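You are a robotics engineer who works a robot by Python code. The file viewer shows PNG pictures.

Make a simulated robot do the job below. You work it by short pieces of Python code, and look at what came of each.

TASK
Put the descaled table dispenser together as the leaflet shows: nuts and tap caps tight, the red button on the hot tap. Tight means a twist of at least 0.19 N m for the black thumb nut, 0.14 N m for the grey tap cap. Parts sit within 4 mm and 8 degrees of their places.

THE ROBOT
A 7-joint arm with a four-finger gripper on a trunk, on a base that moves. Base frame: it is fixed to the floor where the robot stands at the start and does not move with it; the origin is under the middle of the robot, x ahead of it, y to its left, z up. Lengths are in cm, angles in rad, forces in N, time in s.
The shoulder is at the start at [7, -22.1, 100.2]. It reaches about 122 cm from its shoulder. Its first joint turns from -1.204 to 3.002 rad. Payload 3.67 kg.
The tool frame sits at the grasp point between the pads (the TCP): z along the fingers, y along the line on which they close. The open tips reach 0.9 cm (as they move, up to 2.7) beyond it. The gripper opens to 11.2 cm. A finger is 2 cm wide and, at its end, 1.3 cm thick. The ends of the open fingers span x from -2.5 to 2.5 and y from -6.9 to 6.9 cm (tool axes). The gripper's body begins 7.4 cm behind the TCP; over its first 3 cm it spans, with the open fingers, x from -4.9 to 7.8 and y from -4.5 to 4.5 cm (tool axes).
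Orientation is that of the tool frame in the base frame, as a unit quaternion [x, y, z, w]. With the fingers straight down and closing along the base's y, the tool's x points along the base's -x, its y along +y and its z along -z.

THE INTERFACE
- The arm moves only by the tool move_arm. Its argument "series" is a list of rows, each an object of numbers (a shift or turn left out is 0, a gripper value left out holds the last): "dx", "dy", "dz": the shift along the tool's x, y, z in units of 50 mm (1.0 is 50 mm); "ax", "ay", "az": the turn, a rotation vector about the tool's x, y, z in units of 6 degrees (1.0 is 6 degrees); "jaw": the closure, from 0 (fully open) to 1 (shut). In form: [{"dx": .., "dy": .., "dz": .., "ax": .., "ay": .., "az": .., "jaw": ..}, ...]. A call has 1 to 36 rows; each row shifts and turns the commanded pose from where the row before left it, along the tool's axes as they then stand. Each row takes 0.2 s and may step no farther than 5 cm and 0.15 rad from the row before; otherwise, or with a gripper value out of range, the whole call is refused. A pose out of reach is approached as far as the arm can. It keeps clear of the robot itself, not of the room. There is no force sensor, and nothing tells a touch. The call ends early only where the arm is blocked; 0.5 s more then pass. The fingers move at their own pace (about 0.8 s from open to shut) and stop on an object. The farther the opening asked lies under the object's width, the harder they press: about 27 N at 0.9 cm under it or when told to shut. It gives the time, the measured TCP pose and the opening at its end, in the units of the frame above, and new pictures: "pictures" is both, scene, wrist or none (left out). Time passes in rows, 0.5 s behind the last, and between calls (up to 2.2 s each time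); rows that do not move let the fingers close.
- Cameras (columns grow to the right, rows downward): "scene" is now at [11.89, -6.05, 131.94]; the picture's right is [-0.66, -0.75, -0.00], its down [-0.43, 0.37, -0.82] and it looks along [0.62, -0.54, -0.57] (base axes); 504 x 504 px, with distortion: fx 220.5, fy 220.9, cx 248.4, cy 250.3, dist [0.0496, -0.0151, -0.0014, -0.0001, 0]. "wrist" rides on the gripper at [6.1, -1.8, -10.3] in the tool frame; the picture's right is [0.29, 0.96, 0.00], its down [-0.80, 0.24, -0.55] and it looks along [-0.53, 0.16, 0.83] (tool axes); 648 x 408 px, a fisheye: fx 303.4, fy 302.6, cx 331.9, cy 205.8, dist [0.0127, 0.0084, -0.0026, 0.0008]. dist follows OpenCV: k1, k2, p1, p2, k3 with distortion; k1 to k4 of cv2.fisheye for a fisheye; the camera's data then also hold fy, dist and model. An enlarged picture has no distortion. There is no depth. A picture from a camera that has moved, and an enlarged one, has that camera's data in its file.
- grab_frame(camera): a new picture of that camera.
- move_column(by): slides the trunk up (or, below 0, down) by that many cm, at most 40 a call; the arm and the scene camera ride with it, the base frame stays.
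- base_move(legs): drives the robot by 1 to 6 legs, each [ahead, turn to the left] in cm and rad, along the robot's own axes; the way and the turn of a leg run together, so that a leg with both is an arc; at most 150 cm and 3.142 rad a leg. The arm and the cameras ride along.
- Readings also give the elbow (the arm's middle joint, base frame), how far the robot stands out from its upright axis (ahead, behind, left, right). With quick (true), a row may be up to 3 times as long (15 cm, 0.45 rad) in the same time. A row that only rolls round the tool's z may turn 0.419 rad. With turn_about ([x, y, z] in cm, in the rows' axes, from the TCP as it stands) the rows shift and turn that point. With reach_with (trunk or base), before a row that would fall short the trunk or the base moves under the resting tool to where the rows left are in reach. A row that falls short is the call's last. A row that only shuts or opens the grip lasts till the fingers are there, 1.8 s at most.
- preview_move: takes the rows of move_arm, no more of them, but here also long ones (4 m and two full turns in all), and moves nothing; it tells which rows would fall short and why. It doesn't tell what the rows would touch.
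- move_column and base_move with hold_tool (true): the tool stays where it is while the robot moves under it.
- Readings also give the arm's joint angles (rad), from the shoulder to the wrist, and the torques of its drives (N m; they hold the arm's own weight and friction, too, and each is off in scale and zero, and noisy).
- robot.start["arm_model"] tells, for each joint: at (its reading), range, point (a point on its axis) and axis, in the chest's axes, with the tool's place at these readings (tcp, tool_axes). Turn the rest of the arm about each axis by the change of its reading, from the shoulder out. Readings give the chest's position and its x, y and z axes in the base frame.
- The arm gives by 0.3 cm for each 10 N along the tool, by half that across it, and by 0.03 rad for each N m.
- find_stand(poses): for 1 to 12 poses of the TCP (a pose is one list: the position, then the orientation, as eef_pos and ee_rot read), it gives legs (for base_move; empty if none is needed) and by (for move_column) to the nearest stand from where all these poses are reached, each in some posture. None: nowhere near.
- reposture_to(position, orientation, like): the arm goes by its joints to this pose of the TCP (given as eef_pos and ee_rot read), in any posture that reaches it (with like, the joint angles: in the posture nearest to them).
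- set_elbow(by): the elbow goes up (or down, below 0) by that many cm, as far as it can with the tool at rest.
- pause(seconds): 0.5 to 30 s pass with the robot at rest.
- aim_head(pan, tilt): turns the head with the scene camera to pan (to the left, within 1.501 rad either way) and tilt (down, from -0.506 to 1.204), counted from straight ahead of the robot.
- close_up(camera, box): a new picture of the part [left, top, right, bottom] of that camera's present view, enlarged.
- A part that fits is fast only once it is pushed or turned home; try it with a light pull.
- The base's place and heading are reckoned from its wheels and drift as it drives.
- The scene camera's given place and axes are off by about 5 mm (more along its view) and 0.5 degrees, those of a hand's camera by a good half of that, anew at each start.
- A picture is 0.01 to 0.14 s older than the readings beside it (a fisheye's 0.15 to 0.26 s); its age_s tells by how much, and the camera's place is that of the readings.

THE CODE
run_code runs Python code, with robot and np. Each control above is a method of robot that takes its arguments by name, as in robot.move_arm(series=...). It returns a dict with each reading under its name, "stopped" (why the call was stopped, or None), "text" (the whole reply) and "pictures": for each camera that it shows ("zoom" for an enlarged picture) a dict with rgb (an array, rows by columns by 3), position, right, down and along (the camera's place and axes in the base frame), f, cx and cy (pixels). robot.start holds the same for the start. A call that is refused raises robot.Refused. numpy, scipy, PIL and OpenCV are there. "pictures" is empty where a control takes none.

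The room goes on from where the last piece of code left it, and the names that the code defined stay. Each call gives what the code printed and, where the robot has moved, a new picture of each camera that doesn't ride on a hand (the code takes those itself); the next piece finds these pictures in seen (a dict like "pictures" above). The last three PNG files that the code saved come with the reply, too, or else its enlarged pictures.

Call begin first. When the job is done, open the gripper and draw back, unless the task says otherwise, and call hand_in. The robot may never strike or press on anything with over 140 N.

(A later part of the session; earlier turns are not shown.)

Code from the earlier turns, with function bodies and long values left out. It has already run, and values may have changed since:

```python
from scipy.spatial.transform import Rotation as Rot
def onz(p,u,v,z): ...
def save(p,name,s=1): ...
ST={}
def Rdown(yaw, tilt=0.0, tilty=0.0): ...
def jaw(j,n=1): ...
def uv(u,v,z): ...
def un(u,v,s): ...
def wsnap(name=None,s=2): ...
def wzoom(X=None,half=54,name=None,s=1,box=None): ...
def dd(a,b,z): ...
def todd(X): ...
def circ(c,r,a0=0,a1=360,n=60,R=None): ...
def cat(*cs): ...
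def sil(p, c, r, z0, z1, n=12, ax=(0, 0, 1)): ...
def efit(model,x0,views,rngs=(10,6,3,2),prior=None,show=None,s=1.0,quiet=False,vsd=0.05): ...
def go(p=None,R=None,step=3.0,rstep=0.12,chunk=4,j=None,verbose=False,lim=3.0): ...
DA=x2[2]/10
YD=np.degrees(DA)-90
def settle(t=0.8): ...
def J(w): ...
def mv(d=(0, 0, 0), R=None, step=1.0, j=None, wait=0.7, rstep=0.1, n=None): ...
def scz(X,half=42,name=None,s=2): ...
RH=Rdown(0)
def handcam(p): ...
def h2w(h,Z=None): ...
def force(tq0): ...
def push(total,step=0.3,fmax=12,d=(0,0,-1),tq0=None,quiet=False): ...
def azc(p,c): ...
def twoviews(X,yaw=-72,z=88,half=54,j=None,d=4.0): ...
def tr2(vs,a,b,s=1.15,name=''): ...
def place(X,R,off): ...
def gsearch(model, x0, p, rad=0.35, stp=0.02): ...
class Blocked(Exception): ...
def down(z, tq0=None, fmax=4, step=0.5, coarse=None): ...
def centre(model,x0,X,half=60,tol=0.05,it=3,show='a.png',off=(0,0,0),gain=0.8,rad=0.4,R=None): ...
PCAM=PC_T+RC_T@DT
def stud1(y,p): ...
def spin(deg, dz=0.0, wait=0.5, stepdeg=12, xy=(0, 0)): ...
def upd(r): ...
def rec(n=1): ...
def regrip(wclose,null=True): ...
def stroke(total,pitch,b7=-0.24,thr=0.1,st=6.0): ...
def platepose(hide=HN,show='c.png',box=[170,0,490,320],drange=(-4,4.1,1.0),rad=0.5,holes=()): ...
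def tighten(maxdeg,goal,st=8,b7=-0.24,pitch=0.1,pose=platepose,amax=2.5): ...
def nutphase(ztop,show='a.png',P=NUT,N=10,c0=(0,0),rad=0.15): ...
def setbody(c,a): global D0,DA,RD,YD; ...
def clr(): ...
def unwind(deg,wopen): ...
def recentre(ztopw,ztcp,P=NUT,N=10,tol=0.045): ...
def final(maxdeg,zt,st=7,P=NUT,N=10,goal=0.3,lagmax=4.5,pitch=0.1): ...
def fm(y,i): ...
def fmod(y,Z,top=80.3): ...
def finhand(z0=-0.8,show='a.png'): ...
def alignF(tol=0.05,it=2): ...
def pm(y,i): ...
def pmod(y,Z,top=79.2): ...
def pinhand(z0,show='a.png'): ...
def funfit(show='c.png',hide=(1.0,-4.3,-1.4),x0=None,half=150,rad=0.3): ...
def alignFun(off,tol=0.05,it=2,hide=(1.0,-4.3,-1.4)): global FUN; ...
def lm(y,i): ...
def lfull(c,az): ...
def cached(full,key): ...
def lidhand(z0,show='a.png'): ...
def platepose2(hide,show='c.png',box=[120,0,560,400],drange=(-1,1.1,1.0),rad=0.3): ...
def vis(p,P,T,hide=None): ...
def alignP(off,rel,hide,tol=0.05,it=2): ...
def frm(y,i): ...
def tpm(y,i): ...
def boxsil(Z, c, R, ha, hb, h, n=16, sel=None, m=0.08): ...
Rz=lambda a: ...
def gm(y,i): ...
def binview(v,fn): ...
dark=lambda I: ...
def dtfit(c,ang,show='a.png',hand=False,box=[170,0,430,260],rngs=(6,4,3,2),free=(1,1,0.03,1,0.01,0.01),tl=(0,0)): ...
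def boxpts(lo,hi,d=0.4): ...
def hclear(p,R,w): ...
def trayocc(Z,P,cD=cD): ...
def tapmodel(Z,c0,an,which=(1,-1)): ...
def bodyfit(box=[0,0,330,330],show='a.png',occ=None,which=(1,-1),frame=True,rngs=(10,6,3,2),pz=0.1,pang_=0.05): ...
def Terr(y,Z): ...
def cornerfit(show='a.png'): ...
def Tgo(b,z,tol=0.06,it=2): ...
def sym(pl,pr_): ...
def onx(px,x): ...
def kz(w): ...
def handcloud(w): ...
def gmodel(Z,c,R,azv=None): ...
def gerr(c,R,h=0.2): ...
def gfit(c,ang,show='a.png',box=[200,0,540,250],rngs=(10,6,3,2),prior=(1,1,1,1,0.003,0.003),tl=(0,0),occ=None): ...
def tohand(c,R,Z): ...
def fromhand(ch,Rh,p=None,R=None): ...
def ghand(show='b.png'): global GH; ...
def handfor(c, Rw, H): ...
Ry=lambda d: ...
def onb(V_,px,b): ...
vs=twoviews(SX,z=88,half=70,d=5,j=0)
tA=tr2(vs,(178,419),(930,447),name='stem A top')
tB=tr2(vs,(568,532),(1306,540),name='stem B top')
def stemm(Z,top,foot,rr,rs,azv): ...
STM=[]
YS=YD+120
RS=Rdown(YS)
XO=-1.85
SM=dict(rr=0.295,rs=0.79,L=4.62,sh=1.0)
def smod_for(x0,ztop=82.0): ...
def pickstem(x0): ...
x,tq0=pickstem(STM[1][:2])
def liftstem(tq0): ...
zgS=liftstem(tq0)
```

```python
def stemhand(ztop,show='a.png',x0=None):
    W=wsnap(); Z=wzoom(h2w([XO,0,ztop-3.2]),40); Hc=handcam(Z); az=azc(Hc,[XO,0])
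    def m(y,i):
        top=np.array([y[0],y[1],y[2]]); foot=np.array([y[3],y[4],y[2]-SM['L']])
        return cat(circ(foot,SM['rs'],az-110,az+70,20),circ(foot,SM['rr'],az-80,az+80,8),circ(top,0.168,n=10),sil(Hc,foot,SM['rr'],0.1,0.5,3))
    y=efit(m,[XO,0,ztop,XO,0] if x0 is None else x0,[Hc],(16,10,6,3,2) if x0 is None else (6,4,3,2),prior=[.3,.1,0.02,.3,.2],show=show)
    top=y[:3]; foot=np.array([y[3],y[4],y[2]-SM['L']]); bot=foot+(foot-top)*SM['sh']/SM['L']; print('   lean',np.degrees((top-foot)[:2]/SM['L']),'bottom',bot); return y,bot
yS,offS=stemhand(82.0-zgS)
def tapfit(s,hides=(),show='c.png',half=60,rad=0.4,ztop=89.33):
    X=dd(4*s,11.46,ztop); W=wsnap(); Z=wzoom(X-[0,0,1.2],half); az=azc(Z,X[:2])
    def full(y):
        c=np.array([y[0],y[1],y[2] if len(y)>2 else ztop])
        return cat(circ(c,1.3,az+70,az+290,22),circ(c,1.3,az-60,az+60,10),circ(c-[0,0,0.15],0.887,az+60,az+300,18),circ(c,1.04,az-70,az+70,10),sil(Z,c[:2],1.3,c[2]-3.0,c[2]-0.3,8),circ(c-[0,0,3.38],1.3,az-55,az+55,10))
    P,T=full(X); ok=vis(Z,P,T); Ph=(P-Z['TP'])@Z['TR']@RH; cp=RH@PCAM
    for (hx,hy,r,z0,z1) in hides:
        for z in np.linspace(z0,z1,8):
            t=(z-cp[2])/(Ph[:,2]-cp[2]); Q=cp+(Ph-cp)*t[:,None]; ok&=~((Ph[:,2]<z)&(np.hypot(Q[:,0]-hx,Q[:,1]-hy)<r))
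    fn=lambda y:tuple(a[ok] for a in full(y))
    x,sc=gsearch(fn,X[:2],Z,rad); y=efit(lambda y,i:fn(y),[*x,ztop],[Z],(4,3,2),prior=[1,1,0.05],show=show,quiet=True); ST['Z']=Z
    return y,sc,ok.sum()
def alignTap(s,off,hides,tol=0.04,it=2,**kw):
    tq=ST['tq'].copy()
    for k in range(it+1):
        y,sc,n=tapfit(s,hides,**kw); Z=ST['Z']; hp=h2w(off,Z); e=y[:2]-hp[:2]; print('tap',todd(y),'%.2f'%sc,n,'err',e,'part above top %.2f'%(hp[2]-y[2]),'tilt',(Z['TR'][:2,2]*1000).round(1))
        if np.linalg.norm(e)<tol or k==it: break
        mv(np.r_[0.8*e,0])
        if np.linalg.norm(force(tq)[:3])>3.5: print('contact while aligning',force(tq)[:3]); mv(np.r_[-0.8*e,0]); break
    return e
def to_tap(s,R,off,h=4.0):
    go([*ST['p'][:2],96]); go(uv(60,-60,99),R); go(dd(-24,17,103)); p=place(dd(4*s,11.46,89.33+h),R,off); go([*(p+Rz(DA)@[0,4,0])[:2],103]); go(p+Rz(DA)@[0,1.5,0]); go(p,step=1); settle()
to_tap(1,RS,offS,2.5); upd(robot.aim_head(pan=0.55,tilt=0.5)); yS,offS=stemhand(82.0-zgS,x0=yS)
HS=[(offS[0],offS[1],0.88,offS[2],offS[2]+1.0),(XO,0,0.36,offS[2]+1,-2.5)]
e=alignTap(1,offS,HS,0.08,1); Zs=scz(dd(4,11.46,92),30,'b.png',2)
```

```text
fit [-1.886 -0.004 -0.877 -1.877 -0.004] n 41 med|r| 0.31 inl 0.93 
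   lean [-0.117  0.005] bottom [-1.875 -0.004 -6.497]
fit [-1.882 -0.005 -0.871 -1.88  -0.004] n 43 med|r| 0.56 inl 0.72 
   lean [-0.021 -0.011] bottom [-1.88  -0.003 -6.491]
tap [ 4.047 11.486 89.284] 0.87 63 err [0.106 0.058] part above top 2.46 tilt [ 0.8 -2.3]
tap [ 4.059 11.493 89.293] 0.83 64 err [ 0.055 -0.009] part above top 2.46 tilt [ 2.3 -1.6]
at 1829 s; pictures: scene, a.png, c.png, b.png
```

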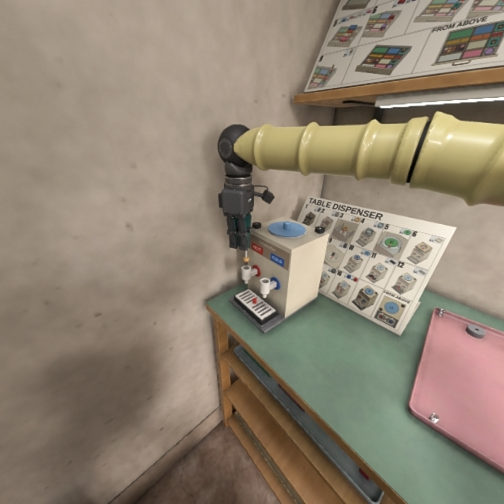

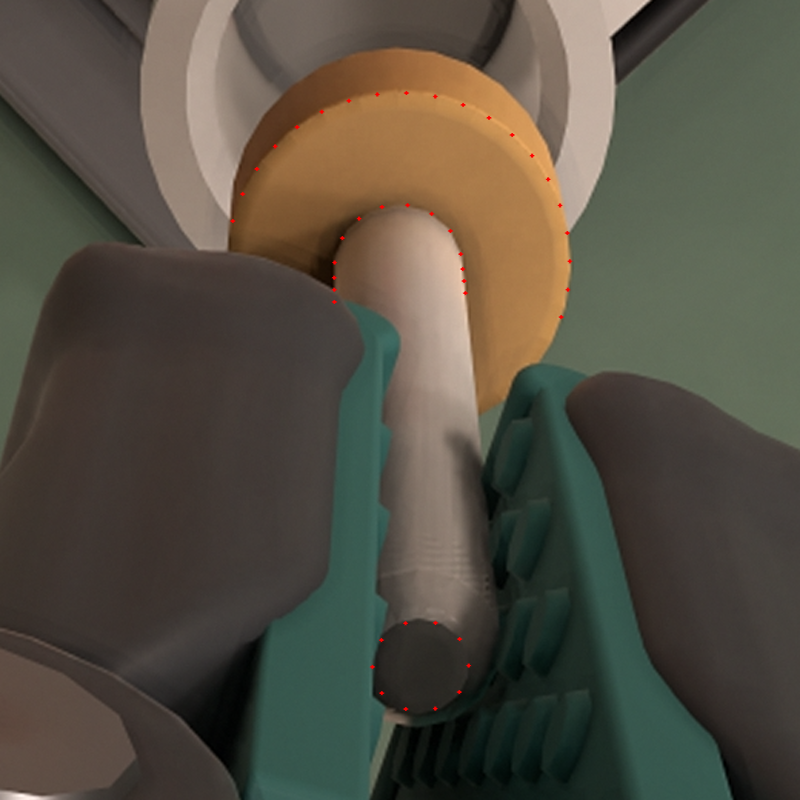

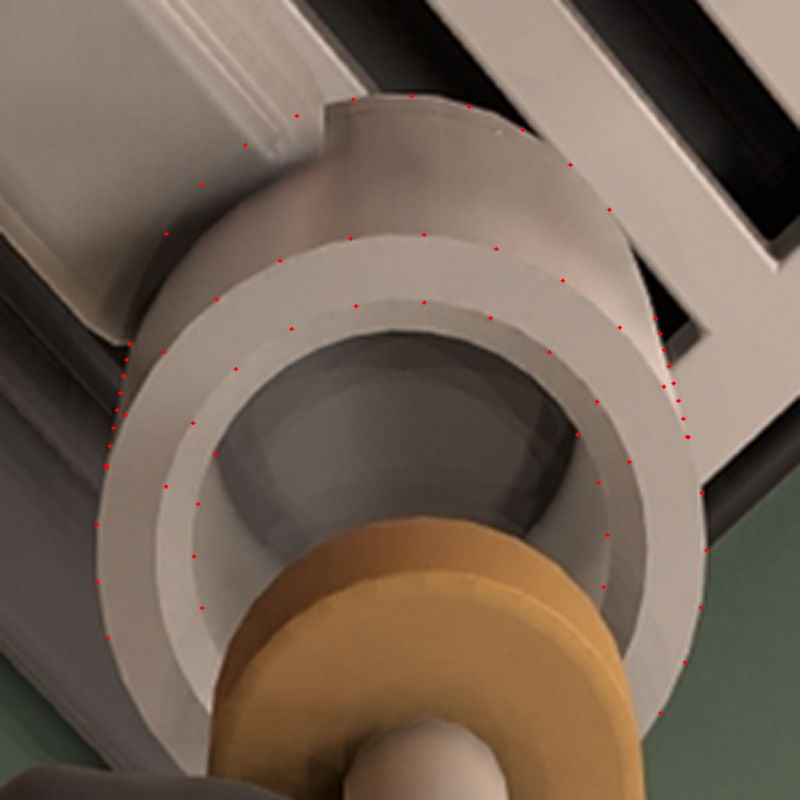

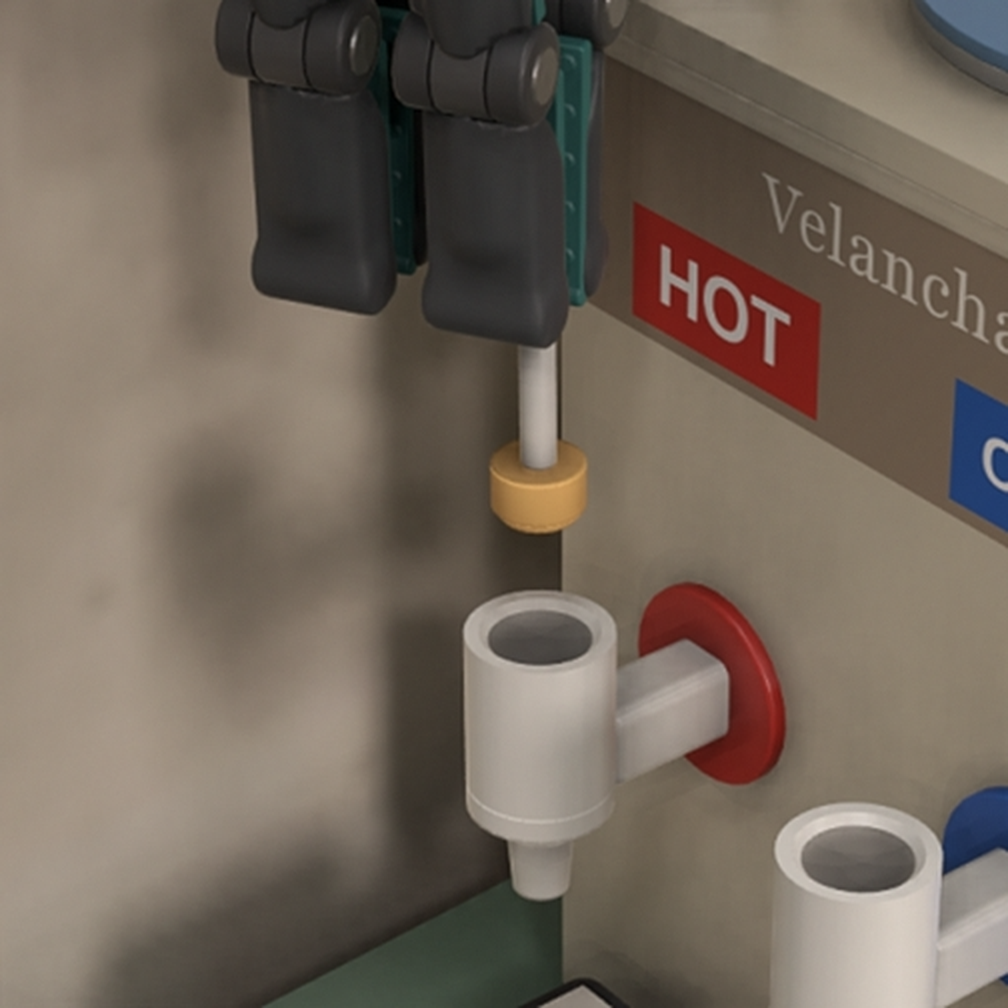

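```python
def insstem(s):
    down(ST['p'][2]-(h2w(offS)[2]-89.3-0.4),step=0.5,fmax=2.5); e=alignTap(s,offS,HS,0.05,2)
    tq0=push(1.6,0.2,fmax=2.5,quiet=True); F=force(tq0); print('in the mouth',F[:3].round(1),h2w(offS)[2])
    if np.linalg.norm(F[:3])>2.5: return tq0,False
    e=alignTap(s,offS,HS,0.07,1)
    push(2.4,0.2,fmax=3,tq0=tq0); print('bottom at',h2w(offS)[2],hclear(ST['p'],ST['R'],0.6)); return tq0,True
tq0,ok=insstem(1); Zs=scz(dd(4,11.46,90),24,'b.png',2)
```

```text
tap [ 4.125 11.442 89.292] 0.83 59 err [-0.03  -0.016] part above top 0.53 tilt [ 1.6 -2.4]
in the mouth [-0.2  0.2  0.5] 88.26670777852533
tap [ 4.042 11.521 89.299] 0.81 50 err [ 0.017 -0.014] part above top -1.07 tilt [ 1.8 -1.7]
  cmd 0.20 went 0.26 p [113.12 -23.76  94.5 ] F [0.  0.5 0.3] M [-0.03  0.01  0.03] w 0.56
  cmd 0.40 went 0.43 p [113.33 -23.82  94.33] F [-0.1  0.1  0.3] M [ 0.01 -0.03  0.05] w 0.56
  cmd 0.60 went 0.71 p [113.26 -23.74  94.05] F [-0.2  0.4  0.4] M [-0.04 -0.01  0.06] w 0.56
  cmd 0.80 went 0.78 p [113.31 -23.84  93.98] F [-0.3  0.3  0.3] M [-0.04 -0.03  0.02] w 0.56
  cmd 1.00 went 0.97 p [113.35 -23.88  93.79] F [-0.2  0.4  0.5] M [-0.07 -0.04  0.  ] w 0.56
  cmd 1.20 went 1.21 p [113.26 -23.85  93.55] F [0.3 0.8 0.3] M [-0.09  0.05  0.02] w 0.56
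  cmd 1.40 went 1.40 p [113.32 -23.96  93.36] F [-0.1  0.3  0.6] M [-0.05  0.02  0.03] w 0.56
  cmd 1.60 went 1.65 p [113.28 -24.    93.11] F [0.5 0.6 0.2] M [-0.12  0.06  0.04] w 0.56
  cmd 1.80 went 1.88 p [113.26 -23.88  92.88] F [-0.8 -0.6 -2.4] M [-0.12  0.07  0.03] w 0.56
  cmd 2.00 went 1.89 p [113.26 -23.88  92.87] F [-0.5 -0.1 -4.6] M [-0.13  0.05  0.02] w 0.56
bottom at 86.38022650482695 {'hot': 0.72, 'cold': 5.44, 'body': 0.98, 'nut': 1.17, 'lid': 2.03, 'zmin': 90.12}
at 1854 s; pictures: scene, c.png, b.png
```

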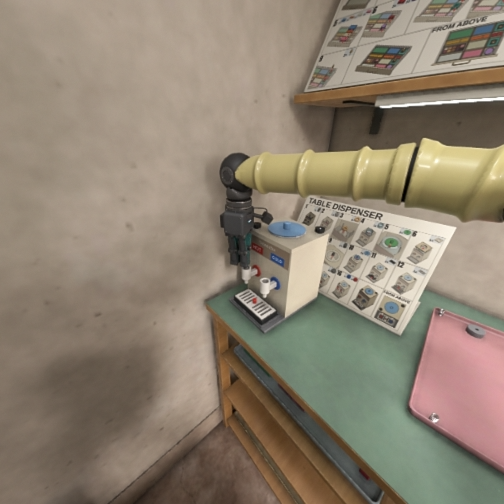

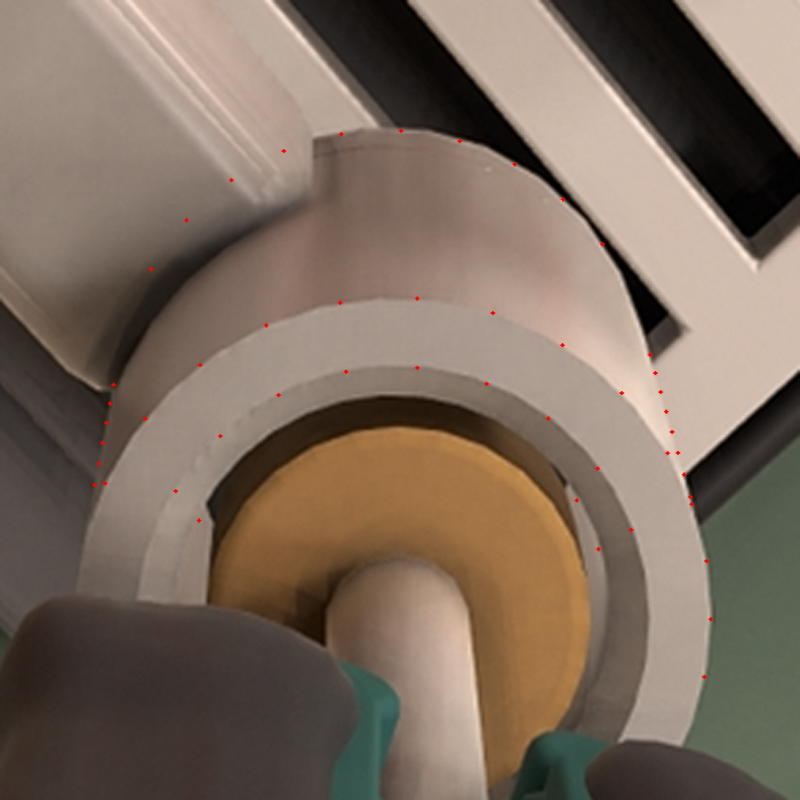

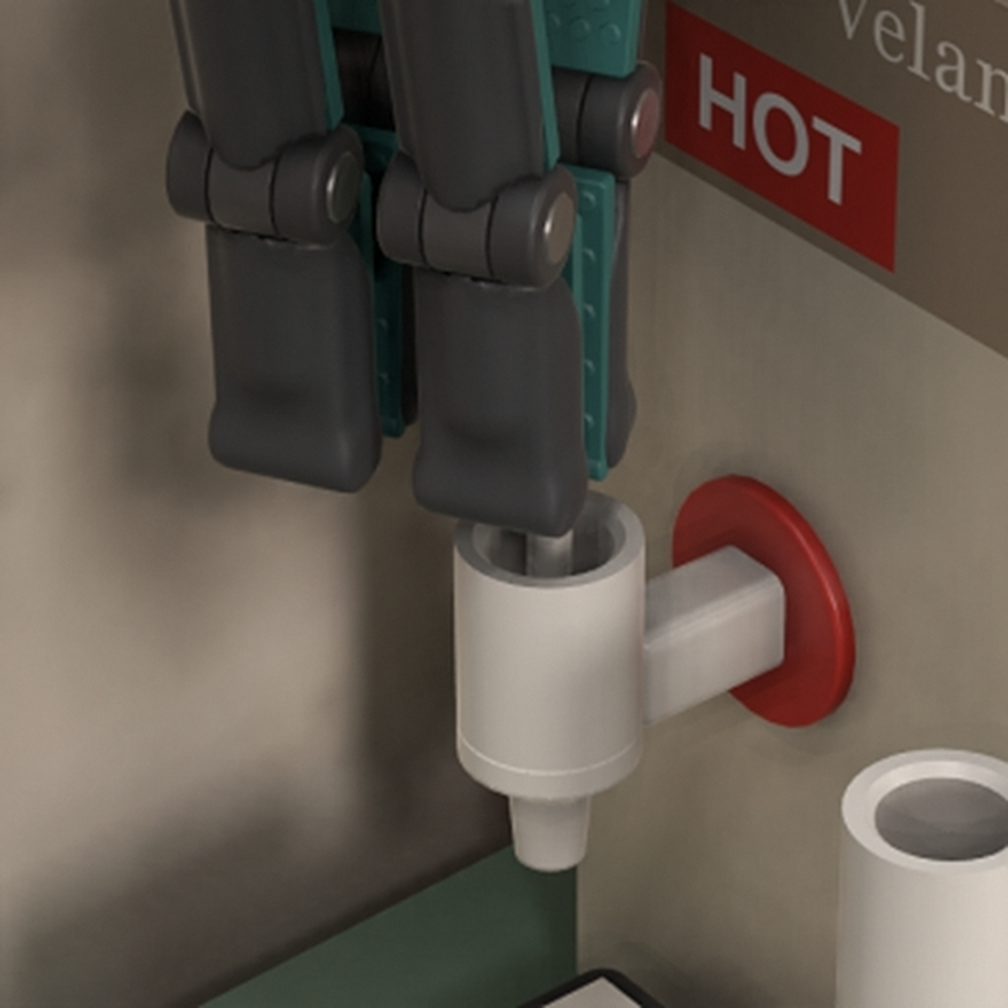

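```python
def relstem(tq0):
    push(0.4,0.2,fmax=10,tq0=tq0); F=force(tq0); mv([0,0,-F[2]/21]); print(force(tq0)[:3],'bottom at',h2w(offS)[2]); jaw(J(1.6)); settle(0.6); mv([0,0,3],step=0.6); mv(Rz(DA)@[0,1.5,3]); 
relstem(tq0); Zs=scz(dd(4,11.46,90),18,'b.png',2)
def from_tap(R=None,j=None):
    p=ST['p']+Rz(DA)@[0,4,0]; go([p[0],p[1],103],j=j); go(dd(-24,17,103),R); go(uv(60,-60,99))
from_tap(); x,tq0=pickstem(STM[0][:2]); zgS=liftstem(tq0); yS,offS=stemhand(82.0-zgS)
```

```text
cmd 0.20 went 0.01 p [113.26 -23.87  92.86] F [-0.3  0.1 -9.1] M [-0.09  0.07  0.02] w 0.56
  cmd 0.40 went 0.01 p [113.24 -23.87  92.86] F [ -0.3   0.2 -13.3] M [0.01 0.07 0.02] w 0.56
[-0.504  1.374 -0.541] bottom at 86.42155474907433
   at [ 50.171 -72.298] score 0.92 err [0.068 0.058] TP [ 51.525 -71.173  85.689] tilt [-0.4 -2.1]
   at [ 50.249 -72.274] score 0.94 err [0.061 0.017] TP [ 51.611 -71.108  85.724] tilt [-0.4 -2. ]
   at [ 50.156 -72.296] score 0.94 err [ 0.137 -0.072] TP [ 51.441 -71.042  82.904] tilt [ 0.2 -1.5]
   at [ 50.198 -72.257] score 0.92 err [-0.016  0.033] TP [ 51.636 -71.107  82.909] tilt [ 0.3 -2.5]
0.57 [-0.625  0.461 -0.267] 82.89782396855509
[-0.1  0.3  0.3] [0.2 0.6 0. ] [0.1 0.3 0. ] [0.2 0.5 0.3] [ 0.2  0.3 -0.5] fit [-1.83  -0.001 -0.892 -1.819 -0.002] n 39 med|r| 0.22 inl 0.90 
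   lean [-0.129  0.009] bottom [-1.817 -0.002 -6.512]
at 1889 s; pictures: scene, b.png, a.png
```

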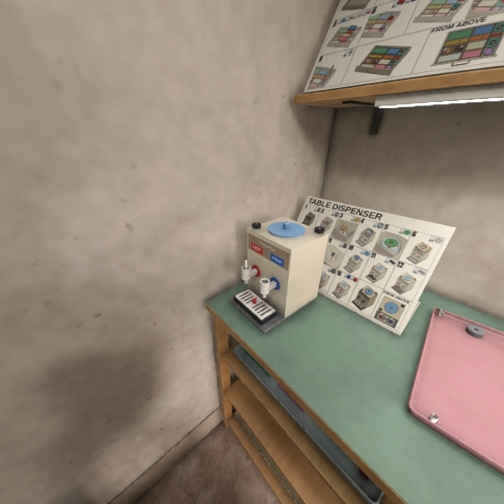

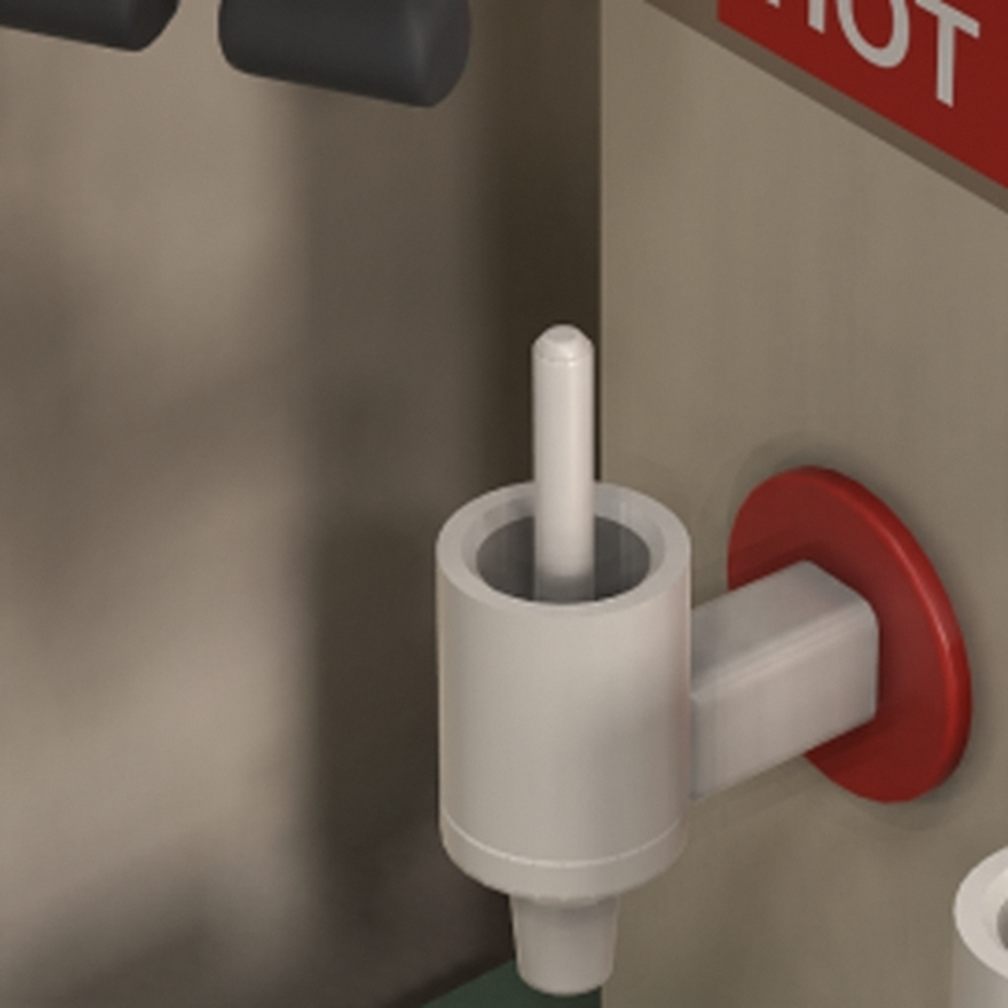

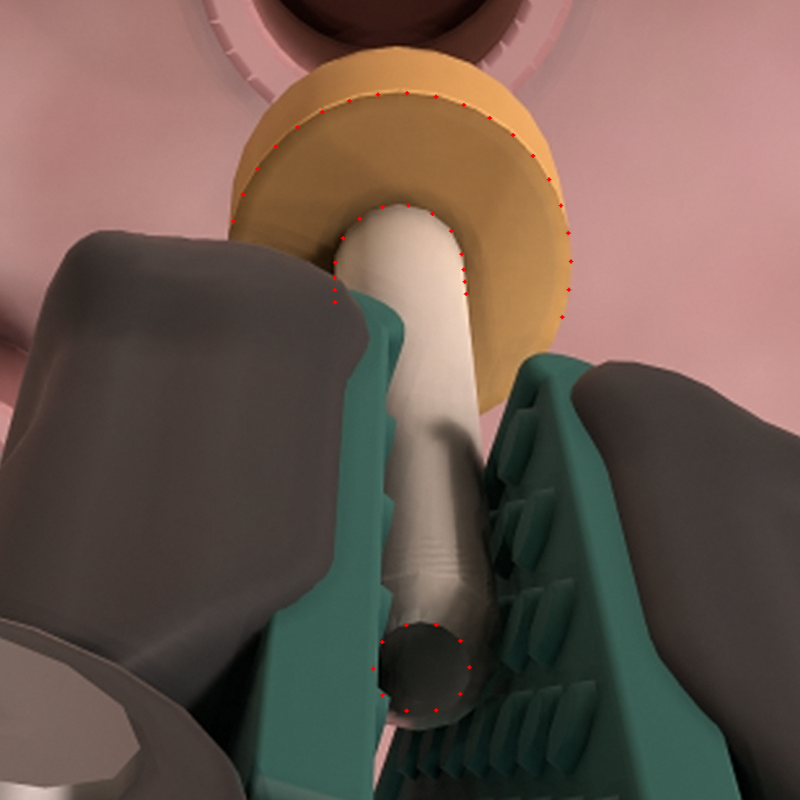

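```python
to_tap(-1,RS,offS,2.5); yS,offS=stemhand(82.0-zgS,x0=yS,show=None)
HS=[(offS[0],offS[1],0.88,offS[2],offS[2]+1.0),(XO,0,0.36,offS[2]+1,-2.5)]
e=alignTap(-1,offS,HS,0.08,1); assert np.linalg.norm(e)<0.25
tq0,ok=insstem(-1); Zs=scz(dd(-4,11.46,90),24,'b.png',2)
```

```text
fit [-1.823  0.002 -0.887 -1.828 -0.003] n 39 med|r| 0.46 inl 0.59 
   lean [0.058 0.058] bottom [-1.829 -0.004 -6.507]
tap [-3.96  11.448 89.299] 0.85 64 err [-0.022  0.125] part above top 2.65 tilt [ 3.  -4.3]
tap [-3.959 11.505 89.307] 0.83 64 err [0.016 0.006] part above top 2.63 tilt [ 3.  -3.5]
tap [-3.959 11.565 89.278] 0.78 56 err [0.038 0.046] part above top 0.35 tilt [ 2.9 -3.3]
tap [-3.963 11.559 89.274] 0.75 55 err [0.041 0.04 ] part above top 0.36 tilt [ 2.9 -3.3]
tap [-3.956 11.614 89.323] 0.76 58 err [-0.009 -0.017] part above top 0.38 tilt [ 3.2 -3.4]
in the mouth [-0.3  0.2  0.4] 87.9920906477435
tap [-3.932 11.487 89.258] 0.79 52 err [-0.072 -0.024] part above top -1.25 tilt [ 2.8 -3.5]
tap [-3.96  11.455 89.306] 0.82 43 err [0.074 0.047] part above top -1.09 tilt [ 2.4 -5.1]
  cmd 0.20 went 0.23 p [105.41 -25.23  94.49] F [-0.5  0.3  0.3] M [-0.09 -0.07 -0.03] w 0.57
  cmd 0.40 went 0.39 p [105.4  -25.17  94.33] F [-0.1  0.5  0.2] M [-0.13 -0.01 -0.03] w 0.57
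  cmd 0.60 went 0.73 p [105.39 -25.19  93.99] F [-0.1  0.5  0.4] M [-0.09 -0.05 -0.01] w 0.57
  cmd 0.80 went 0.97 p [105.31 -25.1   93.75] F [ 0.3  0.7 -0.1] M [-0.15  0.03 -0.02] w 0.57
  cmd 1.00 went 1.07 p [105.39 -25.11  93.65] F [-0.2  0.7  0.1] M [-0.17 -0.02 -0.02] w 0.57
  cmd 1.20 went 1.31 p [105.35 -25.14  93.41] F [-0.5  0.4  0. ] M [-0.08 -0.11 -0.  ] w 0.57
  cmd 1.40 went 1.48 p [105.47 -25.16  93.24] F [-0.1  0.8  0.1] M [-0.15  0.03 -0.02] w 0.57
  cmd 1.60 went 1.77 p [105.37 -25.02  92.95] F [-0.3  0.6  0.3] M [-0.12 -0.05 -0.  ] w 0.57
  cmd 1.80 went 1.76 p [105.57 -25.08  92.96] F [-0.5  0.8 -2.4] M [-0.15 -0.02 -0.02] w 0.57
  cmd 2.00 went 1.74 p [105.37 -25.22  92.98] F [-1.9  0.4 -6.9] M [-0.15  0.08 -0.03] w 0.57
bottom at 86.47340211278551 {'hot': 2.45, 'cold': 0.83, 'body': 1.04, 'nut': 5.33, 'lid': 3.15, 'zmin': 90.23}
at 1930 s; pictures: scene, c.png, b.png
```

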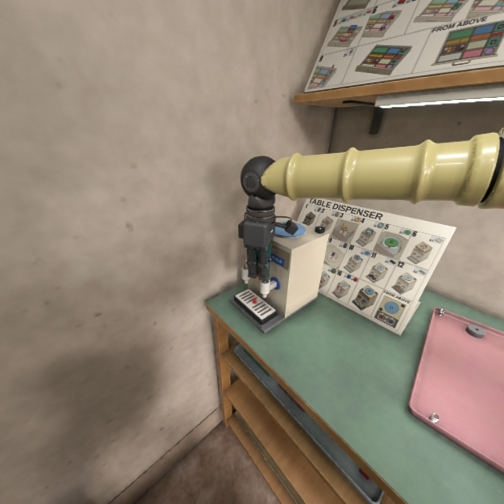

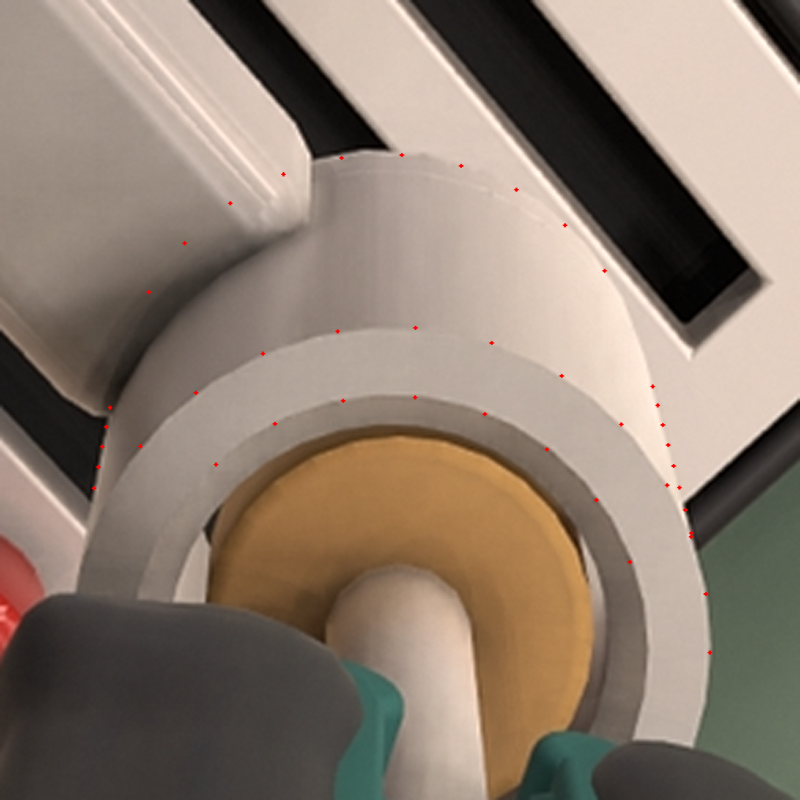

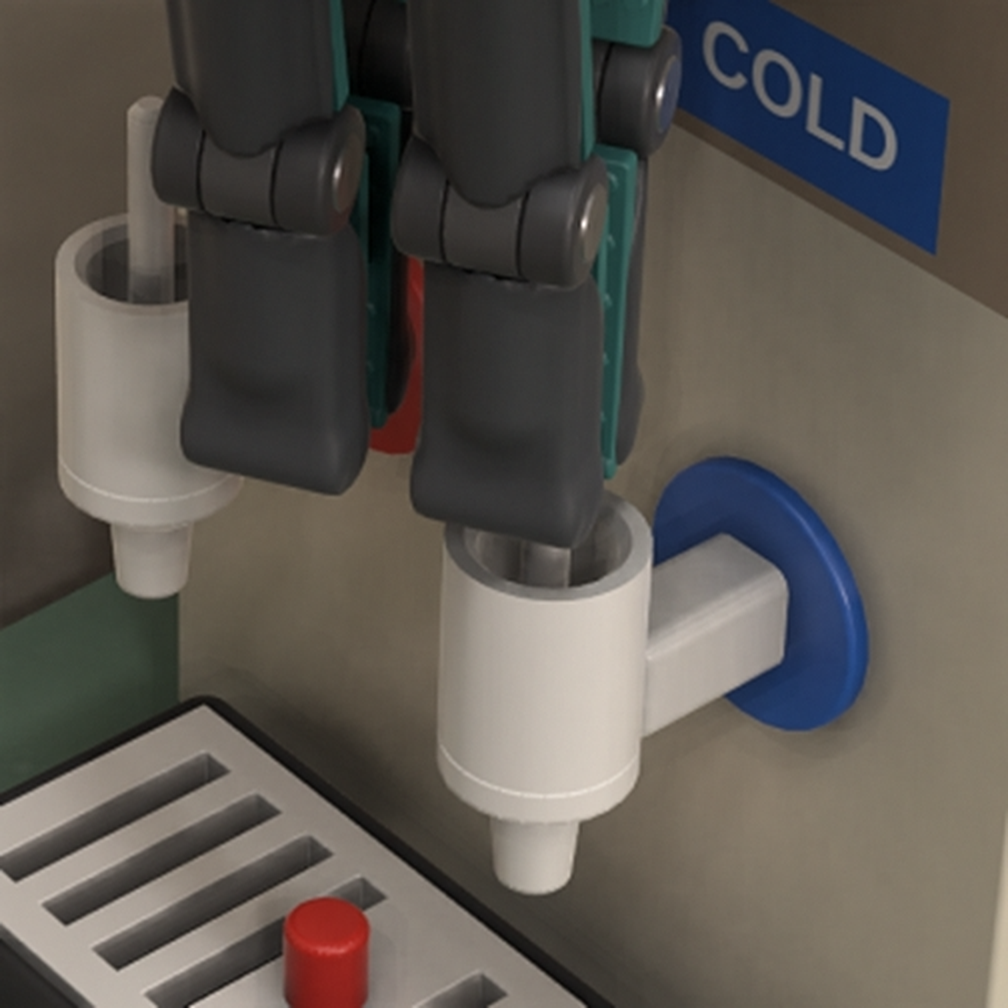

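```python
relstem(tq0); from_tap(j=J(4)); Zs=scz(dd(0,11.46,89),24,'b.png',2)
upd(robot.aim_head(pan=-0.1,tilt=0.75))
P1_=np.array([68.2,-39.5,77.6]); go([66,-45,94],Rdown(-72),j=J(9)); vs=twoviews(P1_,z=85,half=44,d=5,j=J(9))
save(np.hstack([v['rgb'] for v in vs]),'c.png',1.15); go([62,-52,95]); Zs=scz(P1_,16,'a.png',2)
```

```text
cmd 0.20 went 0.01 p [105.38 -25.21  92.97] F [-1.1  0.3 -9. ] M [-0.11  0.03  0.01] w 0.57
  cmd 0.40 went 0.02 p [105.37 -25.21  92.96] F [ -0.7   0.7 -13.7] M [-0.12  0.01 -0.  ] w 0.57
[ 0.328  0.964 -0.653] bottom at 86.48551602227947
at 1961 s; pictures: scene, b.png, c.png, a.png
```

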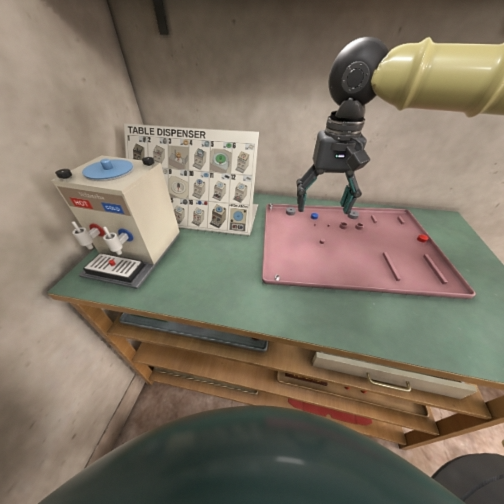

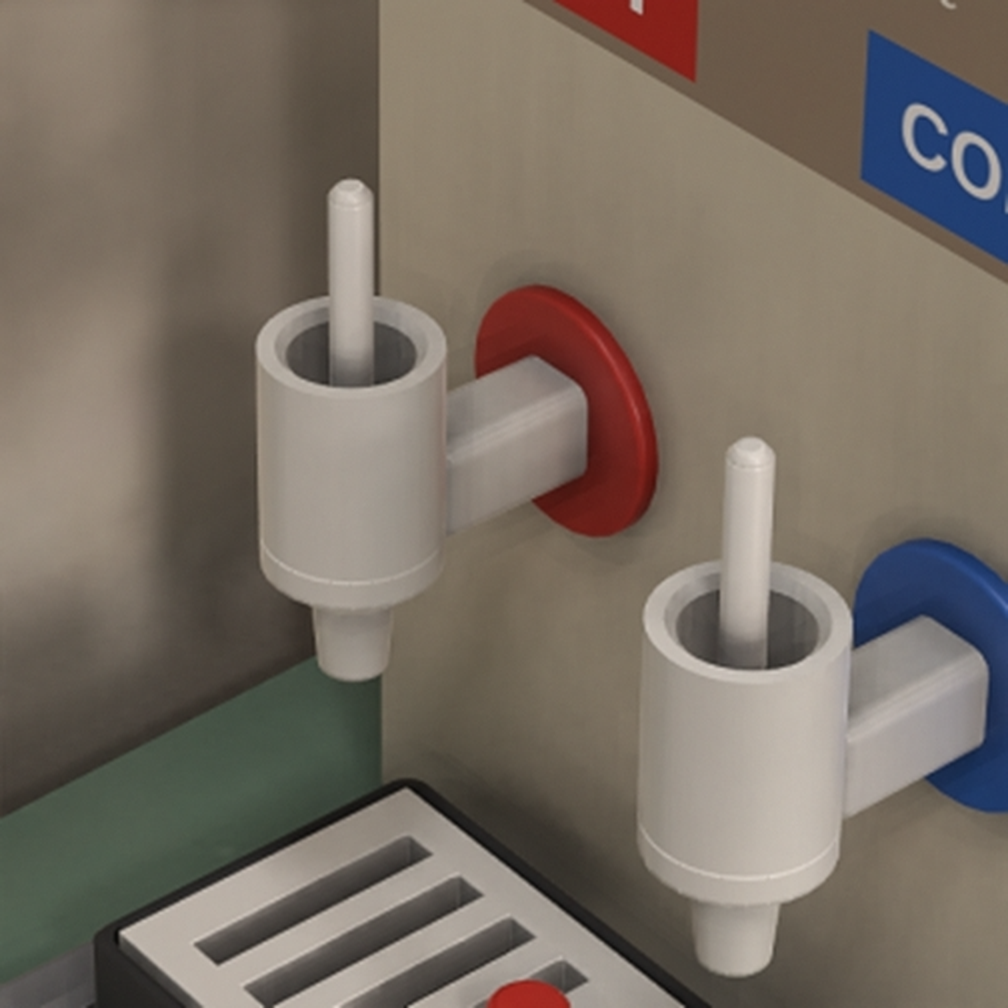

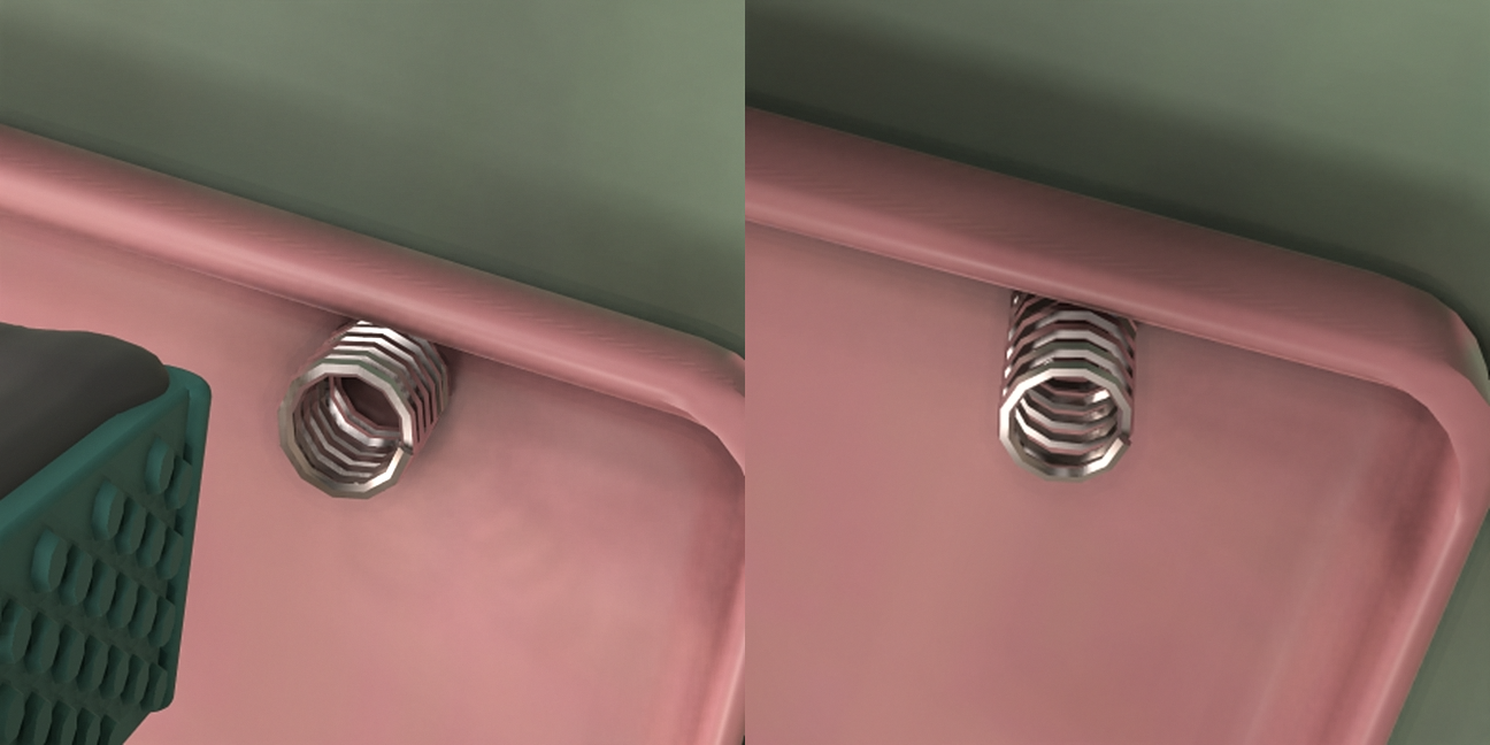

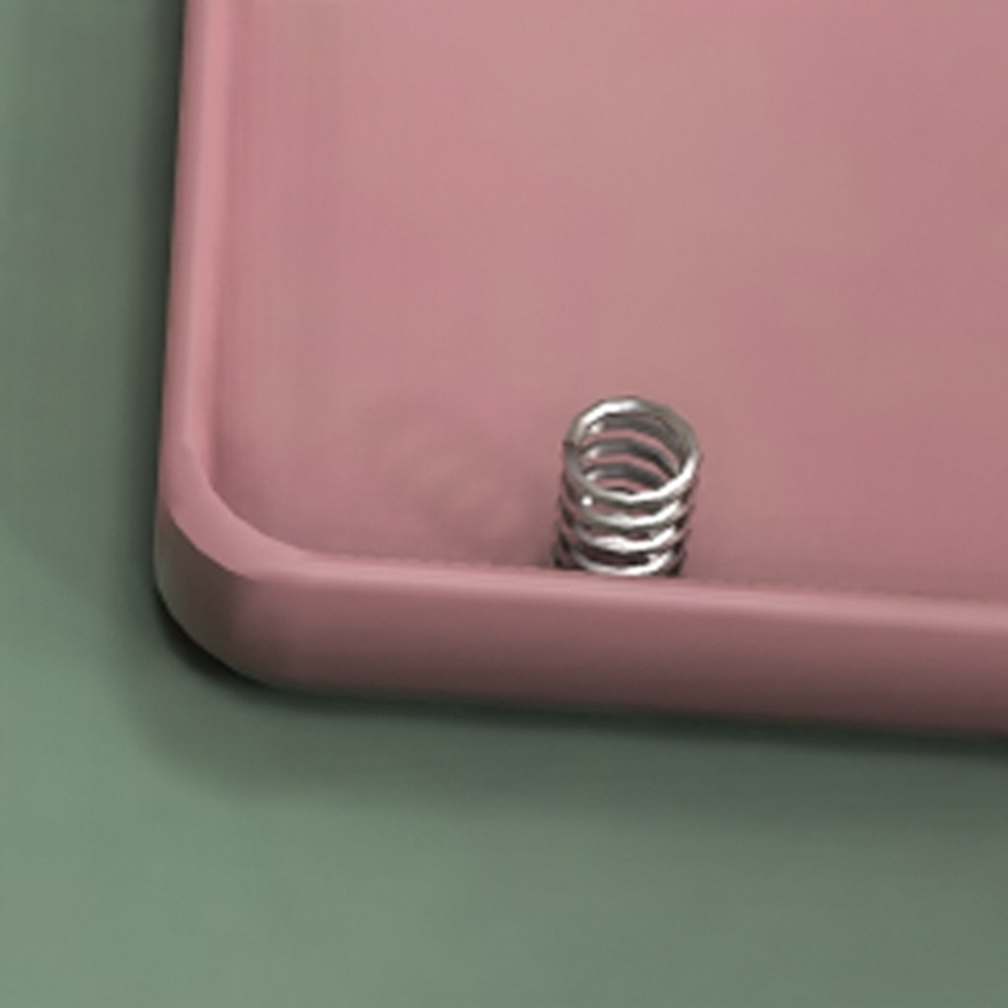

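```python
sT=tr2(vs,(346,430),(1066,423),name='spring top'); sE=tr2(vs,(406,446),(1124,441),name='wire end')
for v,o,px in((vs[0],0,((278,425),(412,425),(346,498))),(vs[1],745,((998,423),(1134,423),(1066,481)))):
    print([round(float(np.linalg.norm(onz(v,*un(a_-o,b_,1.15),sT[2])-sT)),3) for a_,b_ in px])
print('inner',[round(float(np.linalg.norm(onz(vs[0],*un(a_,b_,1.15),sT[2])-sT)),3) for a_,b_ in((296,425),(398,425))])
TU=Rz(np.radians(18.8))
for z in(77.5,77.7,77.9):
    print(z,'front rim inner edge',[(TU.T@(onz(v,*un(a_,b_,1.15),z)-sT)).round(2) for v,a_,b_ in((vs[0],200,272),(vs[0],600,388),(vs[1],900-745,262),(vs[1],1300-745,362))])
print('side rim',TU.T@(onz(vs[1],*un(1452-745,500,1.15),77.7)-sT))
```

```text
spring top [ 67.898 -39.735  78.218] [0.045 0.045]
wire end [ 68.351 -39.549  78.307] [0.056 0.056]
[0.505, 0.582, 0.522]
[0.585, 0.512, 0.588]
inner [0.361, 0.47]
77.5 front rim inner edge [array([-1.4 ,  0.72, -0.72]), array([ 1.89,  0.74, -0.72]), array([-1.62,  0.62, -0.72]), array([ 1.76,  0.64, -0.72])]
77.7 front rim inner edge [array([-1.35,  0.77, -0.52]), array([ 1.9 ,  0.8 , -0.52]), array([-1.62,  0.73, -0.52]), array([ 1.72,  0.75, -0.52])]
77.9 front rim inner edge [array([-1.3 ,  0.82, -0.32]), array([ 1.91,  0.85, -0.32]), array([-1.63,  0.84, -0.32]), array([ 1.68,  0.86, -0.32])]
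side rim [ 3.368 -0.172 -0.518]
at 1961 s; pictures: none, as the robot has not moved
```

```python
SPR=dict(ro=0.555,ri=0.41,L=1.95); XP_=-2.0
def sprm(Z,c,azv):
    c=np.array(c,float)
    return cat(circ(c-[0,0,0.1],SPR['ro'],azv+85,azv+275,16),circ(c-[0,0,0.08],SPR['ro']-0.07,azv-60,azv+60,0),sil(Z,c[:2],SPR['ro'],c[2]-1.3,c[2]-0.15,8),circ(c-[0,0,0.08],SPR['ri'],azv-70,azv+70,8))
yS1=efit(lambda y,i:sprm(vs[i],y[:3],azc(vs[i],sT[:2])),[*sT[:2],78.35],vs,(8,5,3,2),show='a.png',vsd=0.04,prior=[1,1,0.1])
RP=Rdown(-71.2)
go(place([*yS1[:2],88],RP,(XP_,0,0)),RP,j=J(2.8)); go(place([*yS1[:2],82.3],RP,(XP_,0,0))); settle()
def spmod_for(x0,zt): return lambda y,Z:sprm(Z,[y[0],y[1],zt],azc(Z,x0))
x=centre(spmod_for(yS1[:2],yS1[2]),yS1[:2],[*yS1[:2],77.8],half=34,tol=0.07,it=2,off=(XP_,0,0),show='b.png',rad=0.3); W=wsnap('c.png',2)
```

```text
fit [ 67.897 -39.713  78.315] n 59 med|r| 0.43 inl 0.80 vshift 0.021
   at [ 67.864 -39.677] score 0.71 err [-0.183 -0.109] TP [ 68.684 -41.463  82.239] tilt [-3.2 -4.7]
   at [ 67.926 -39.721] score 0.67 err [-0.069 -0.012] TP [ 68.63  -41.605  82.384] tilt [-3.5 -4. ]
at 1965 s; pictures: scene, a.png, b.png, c.png
```

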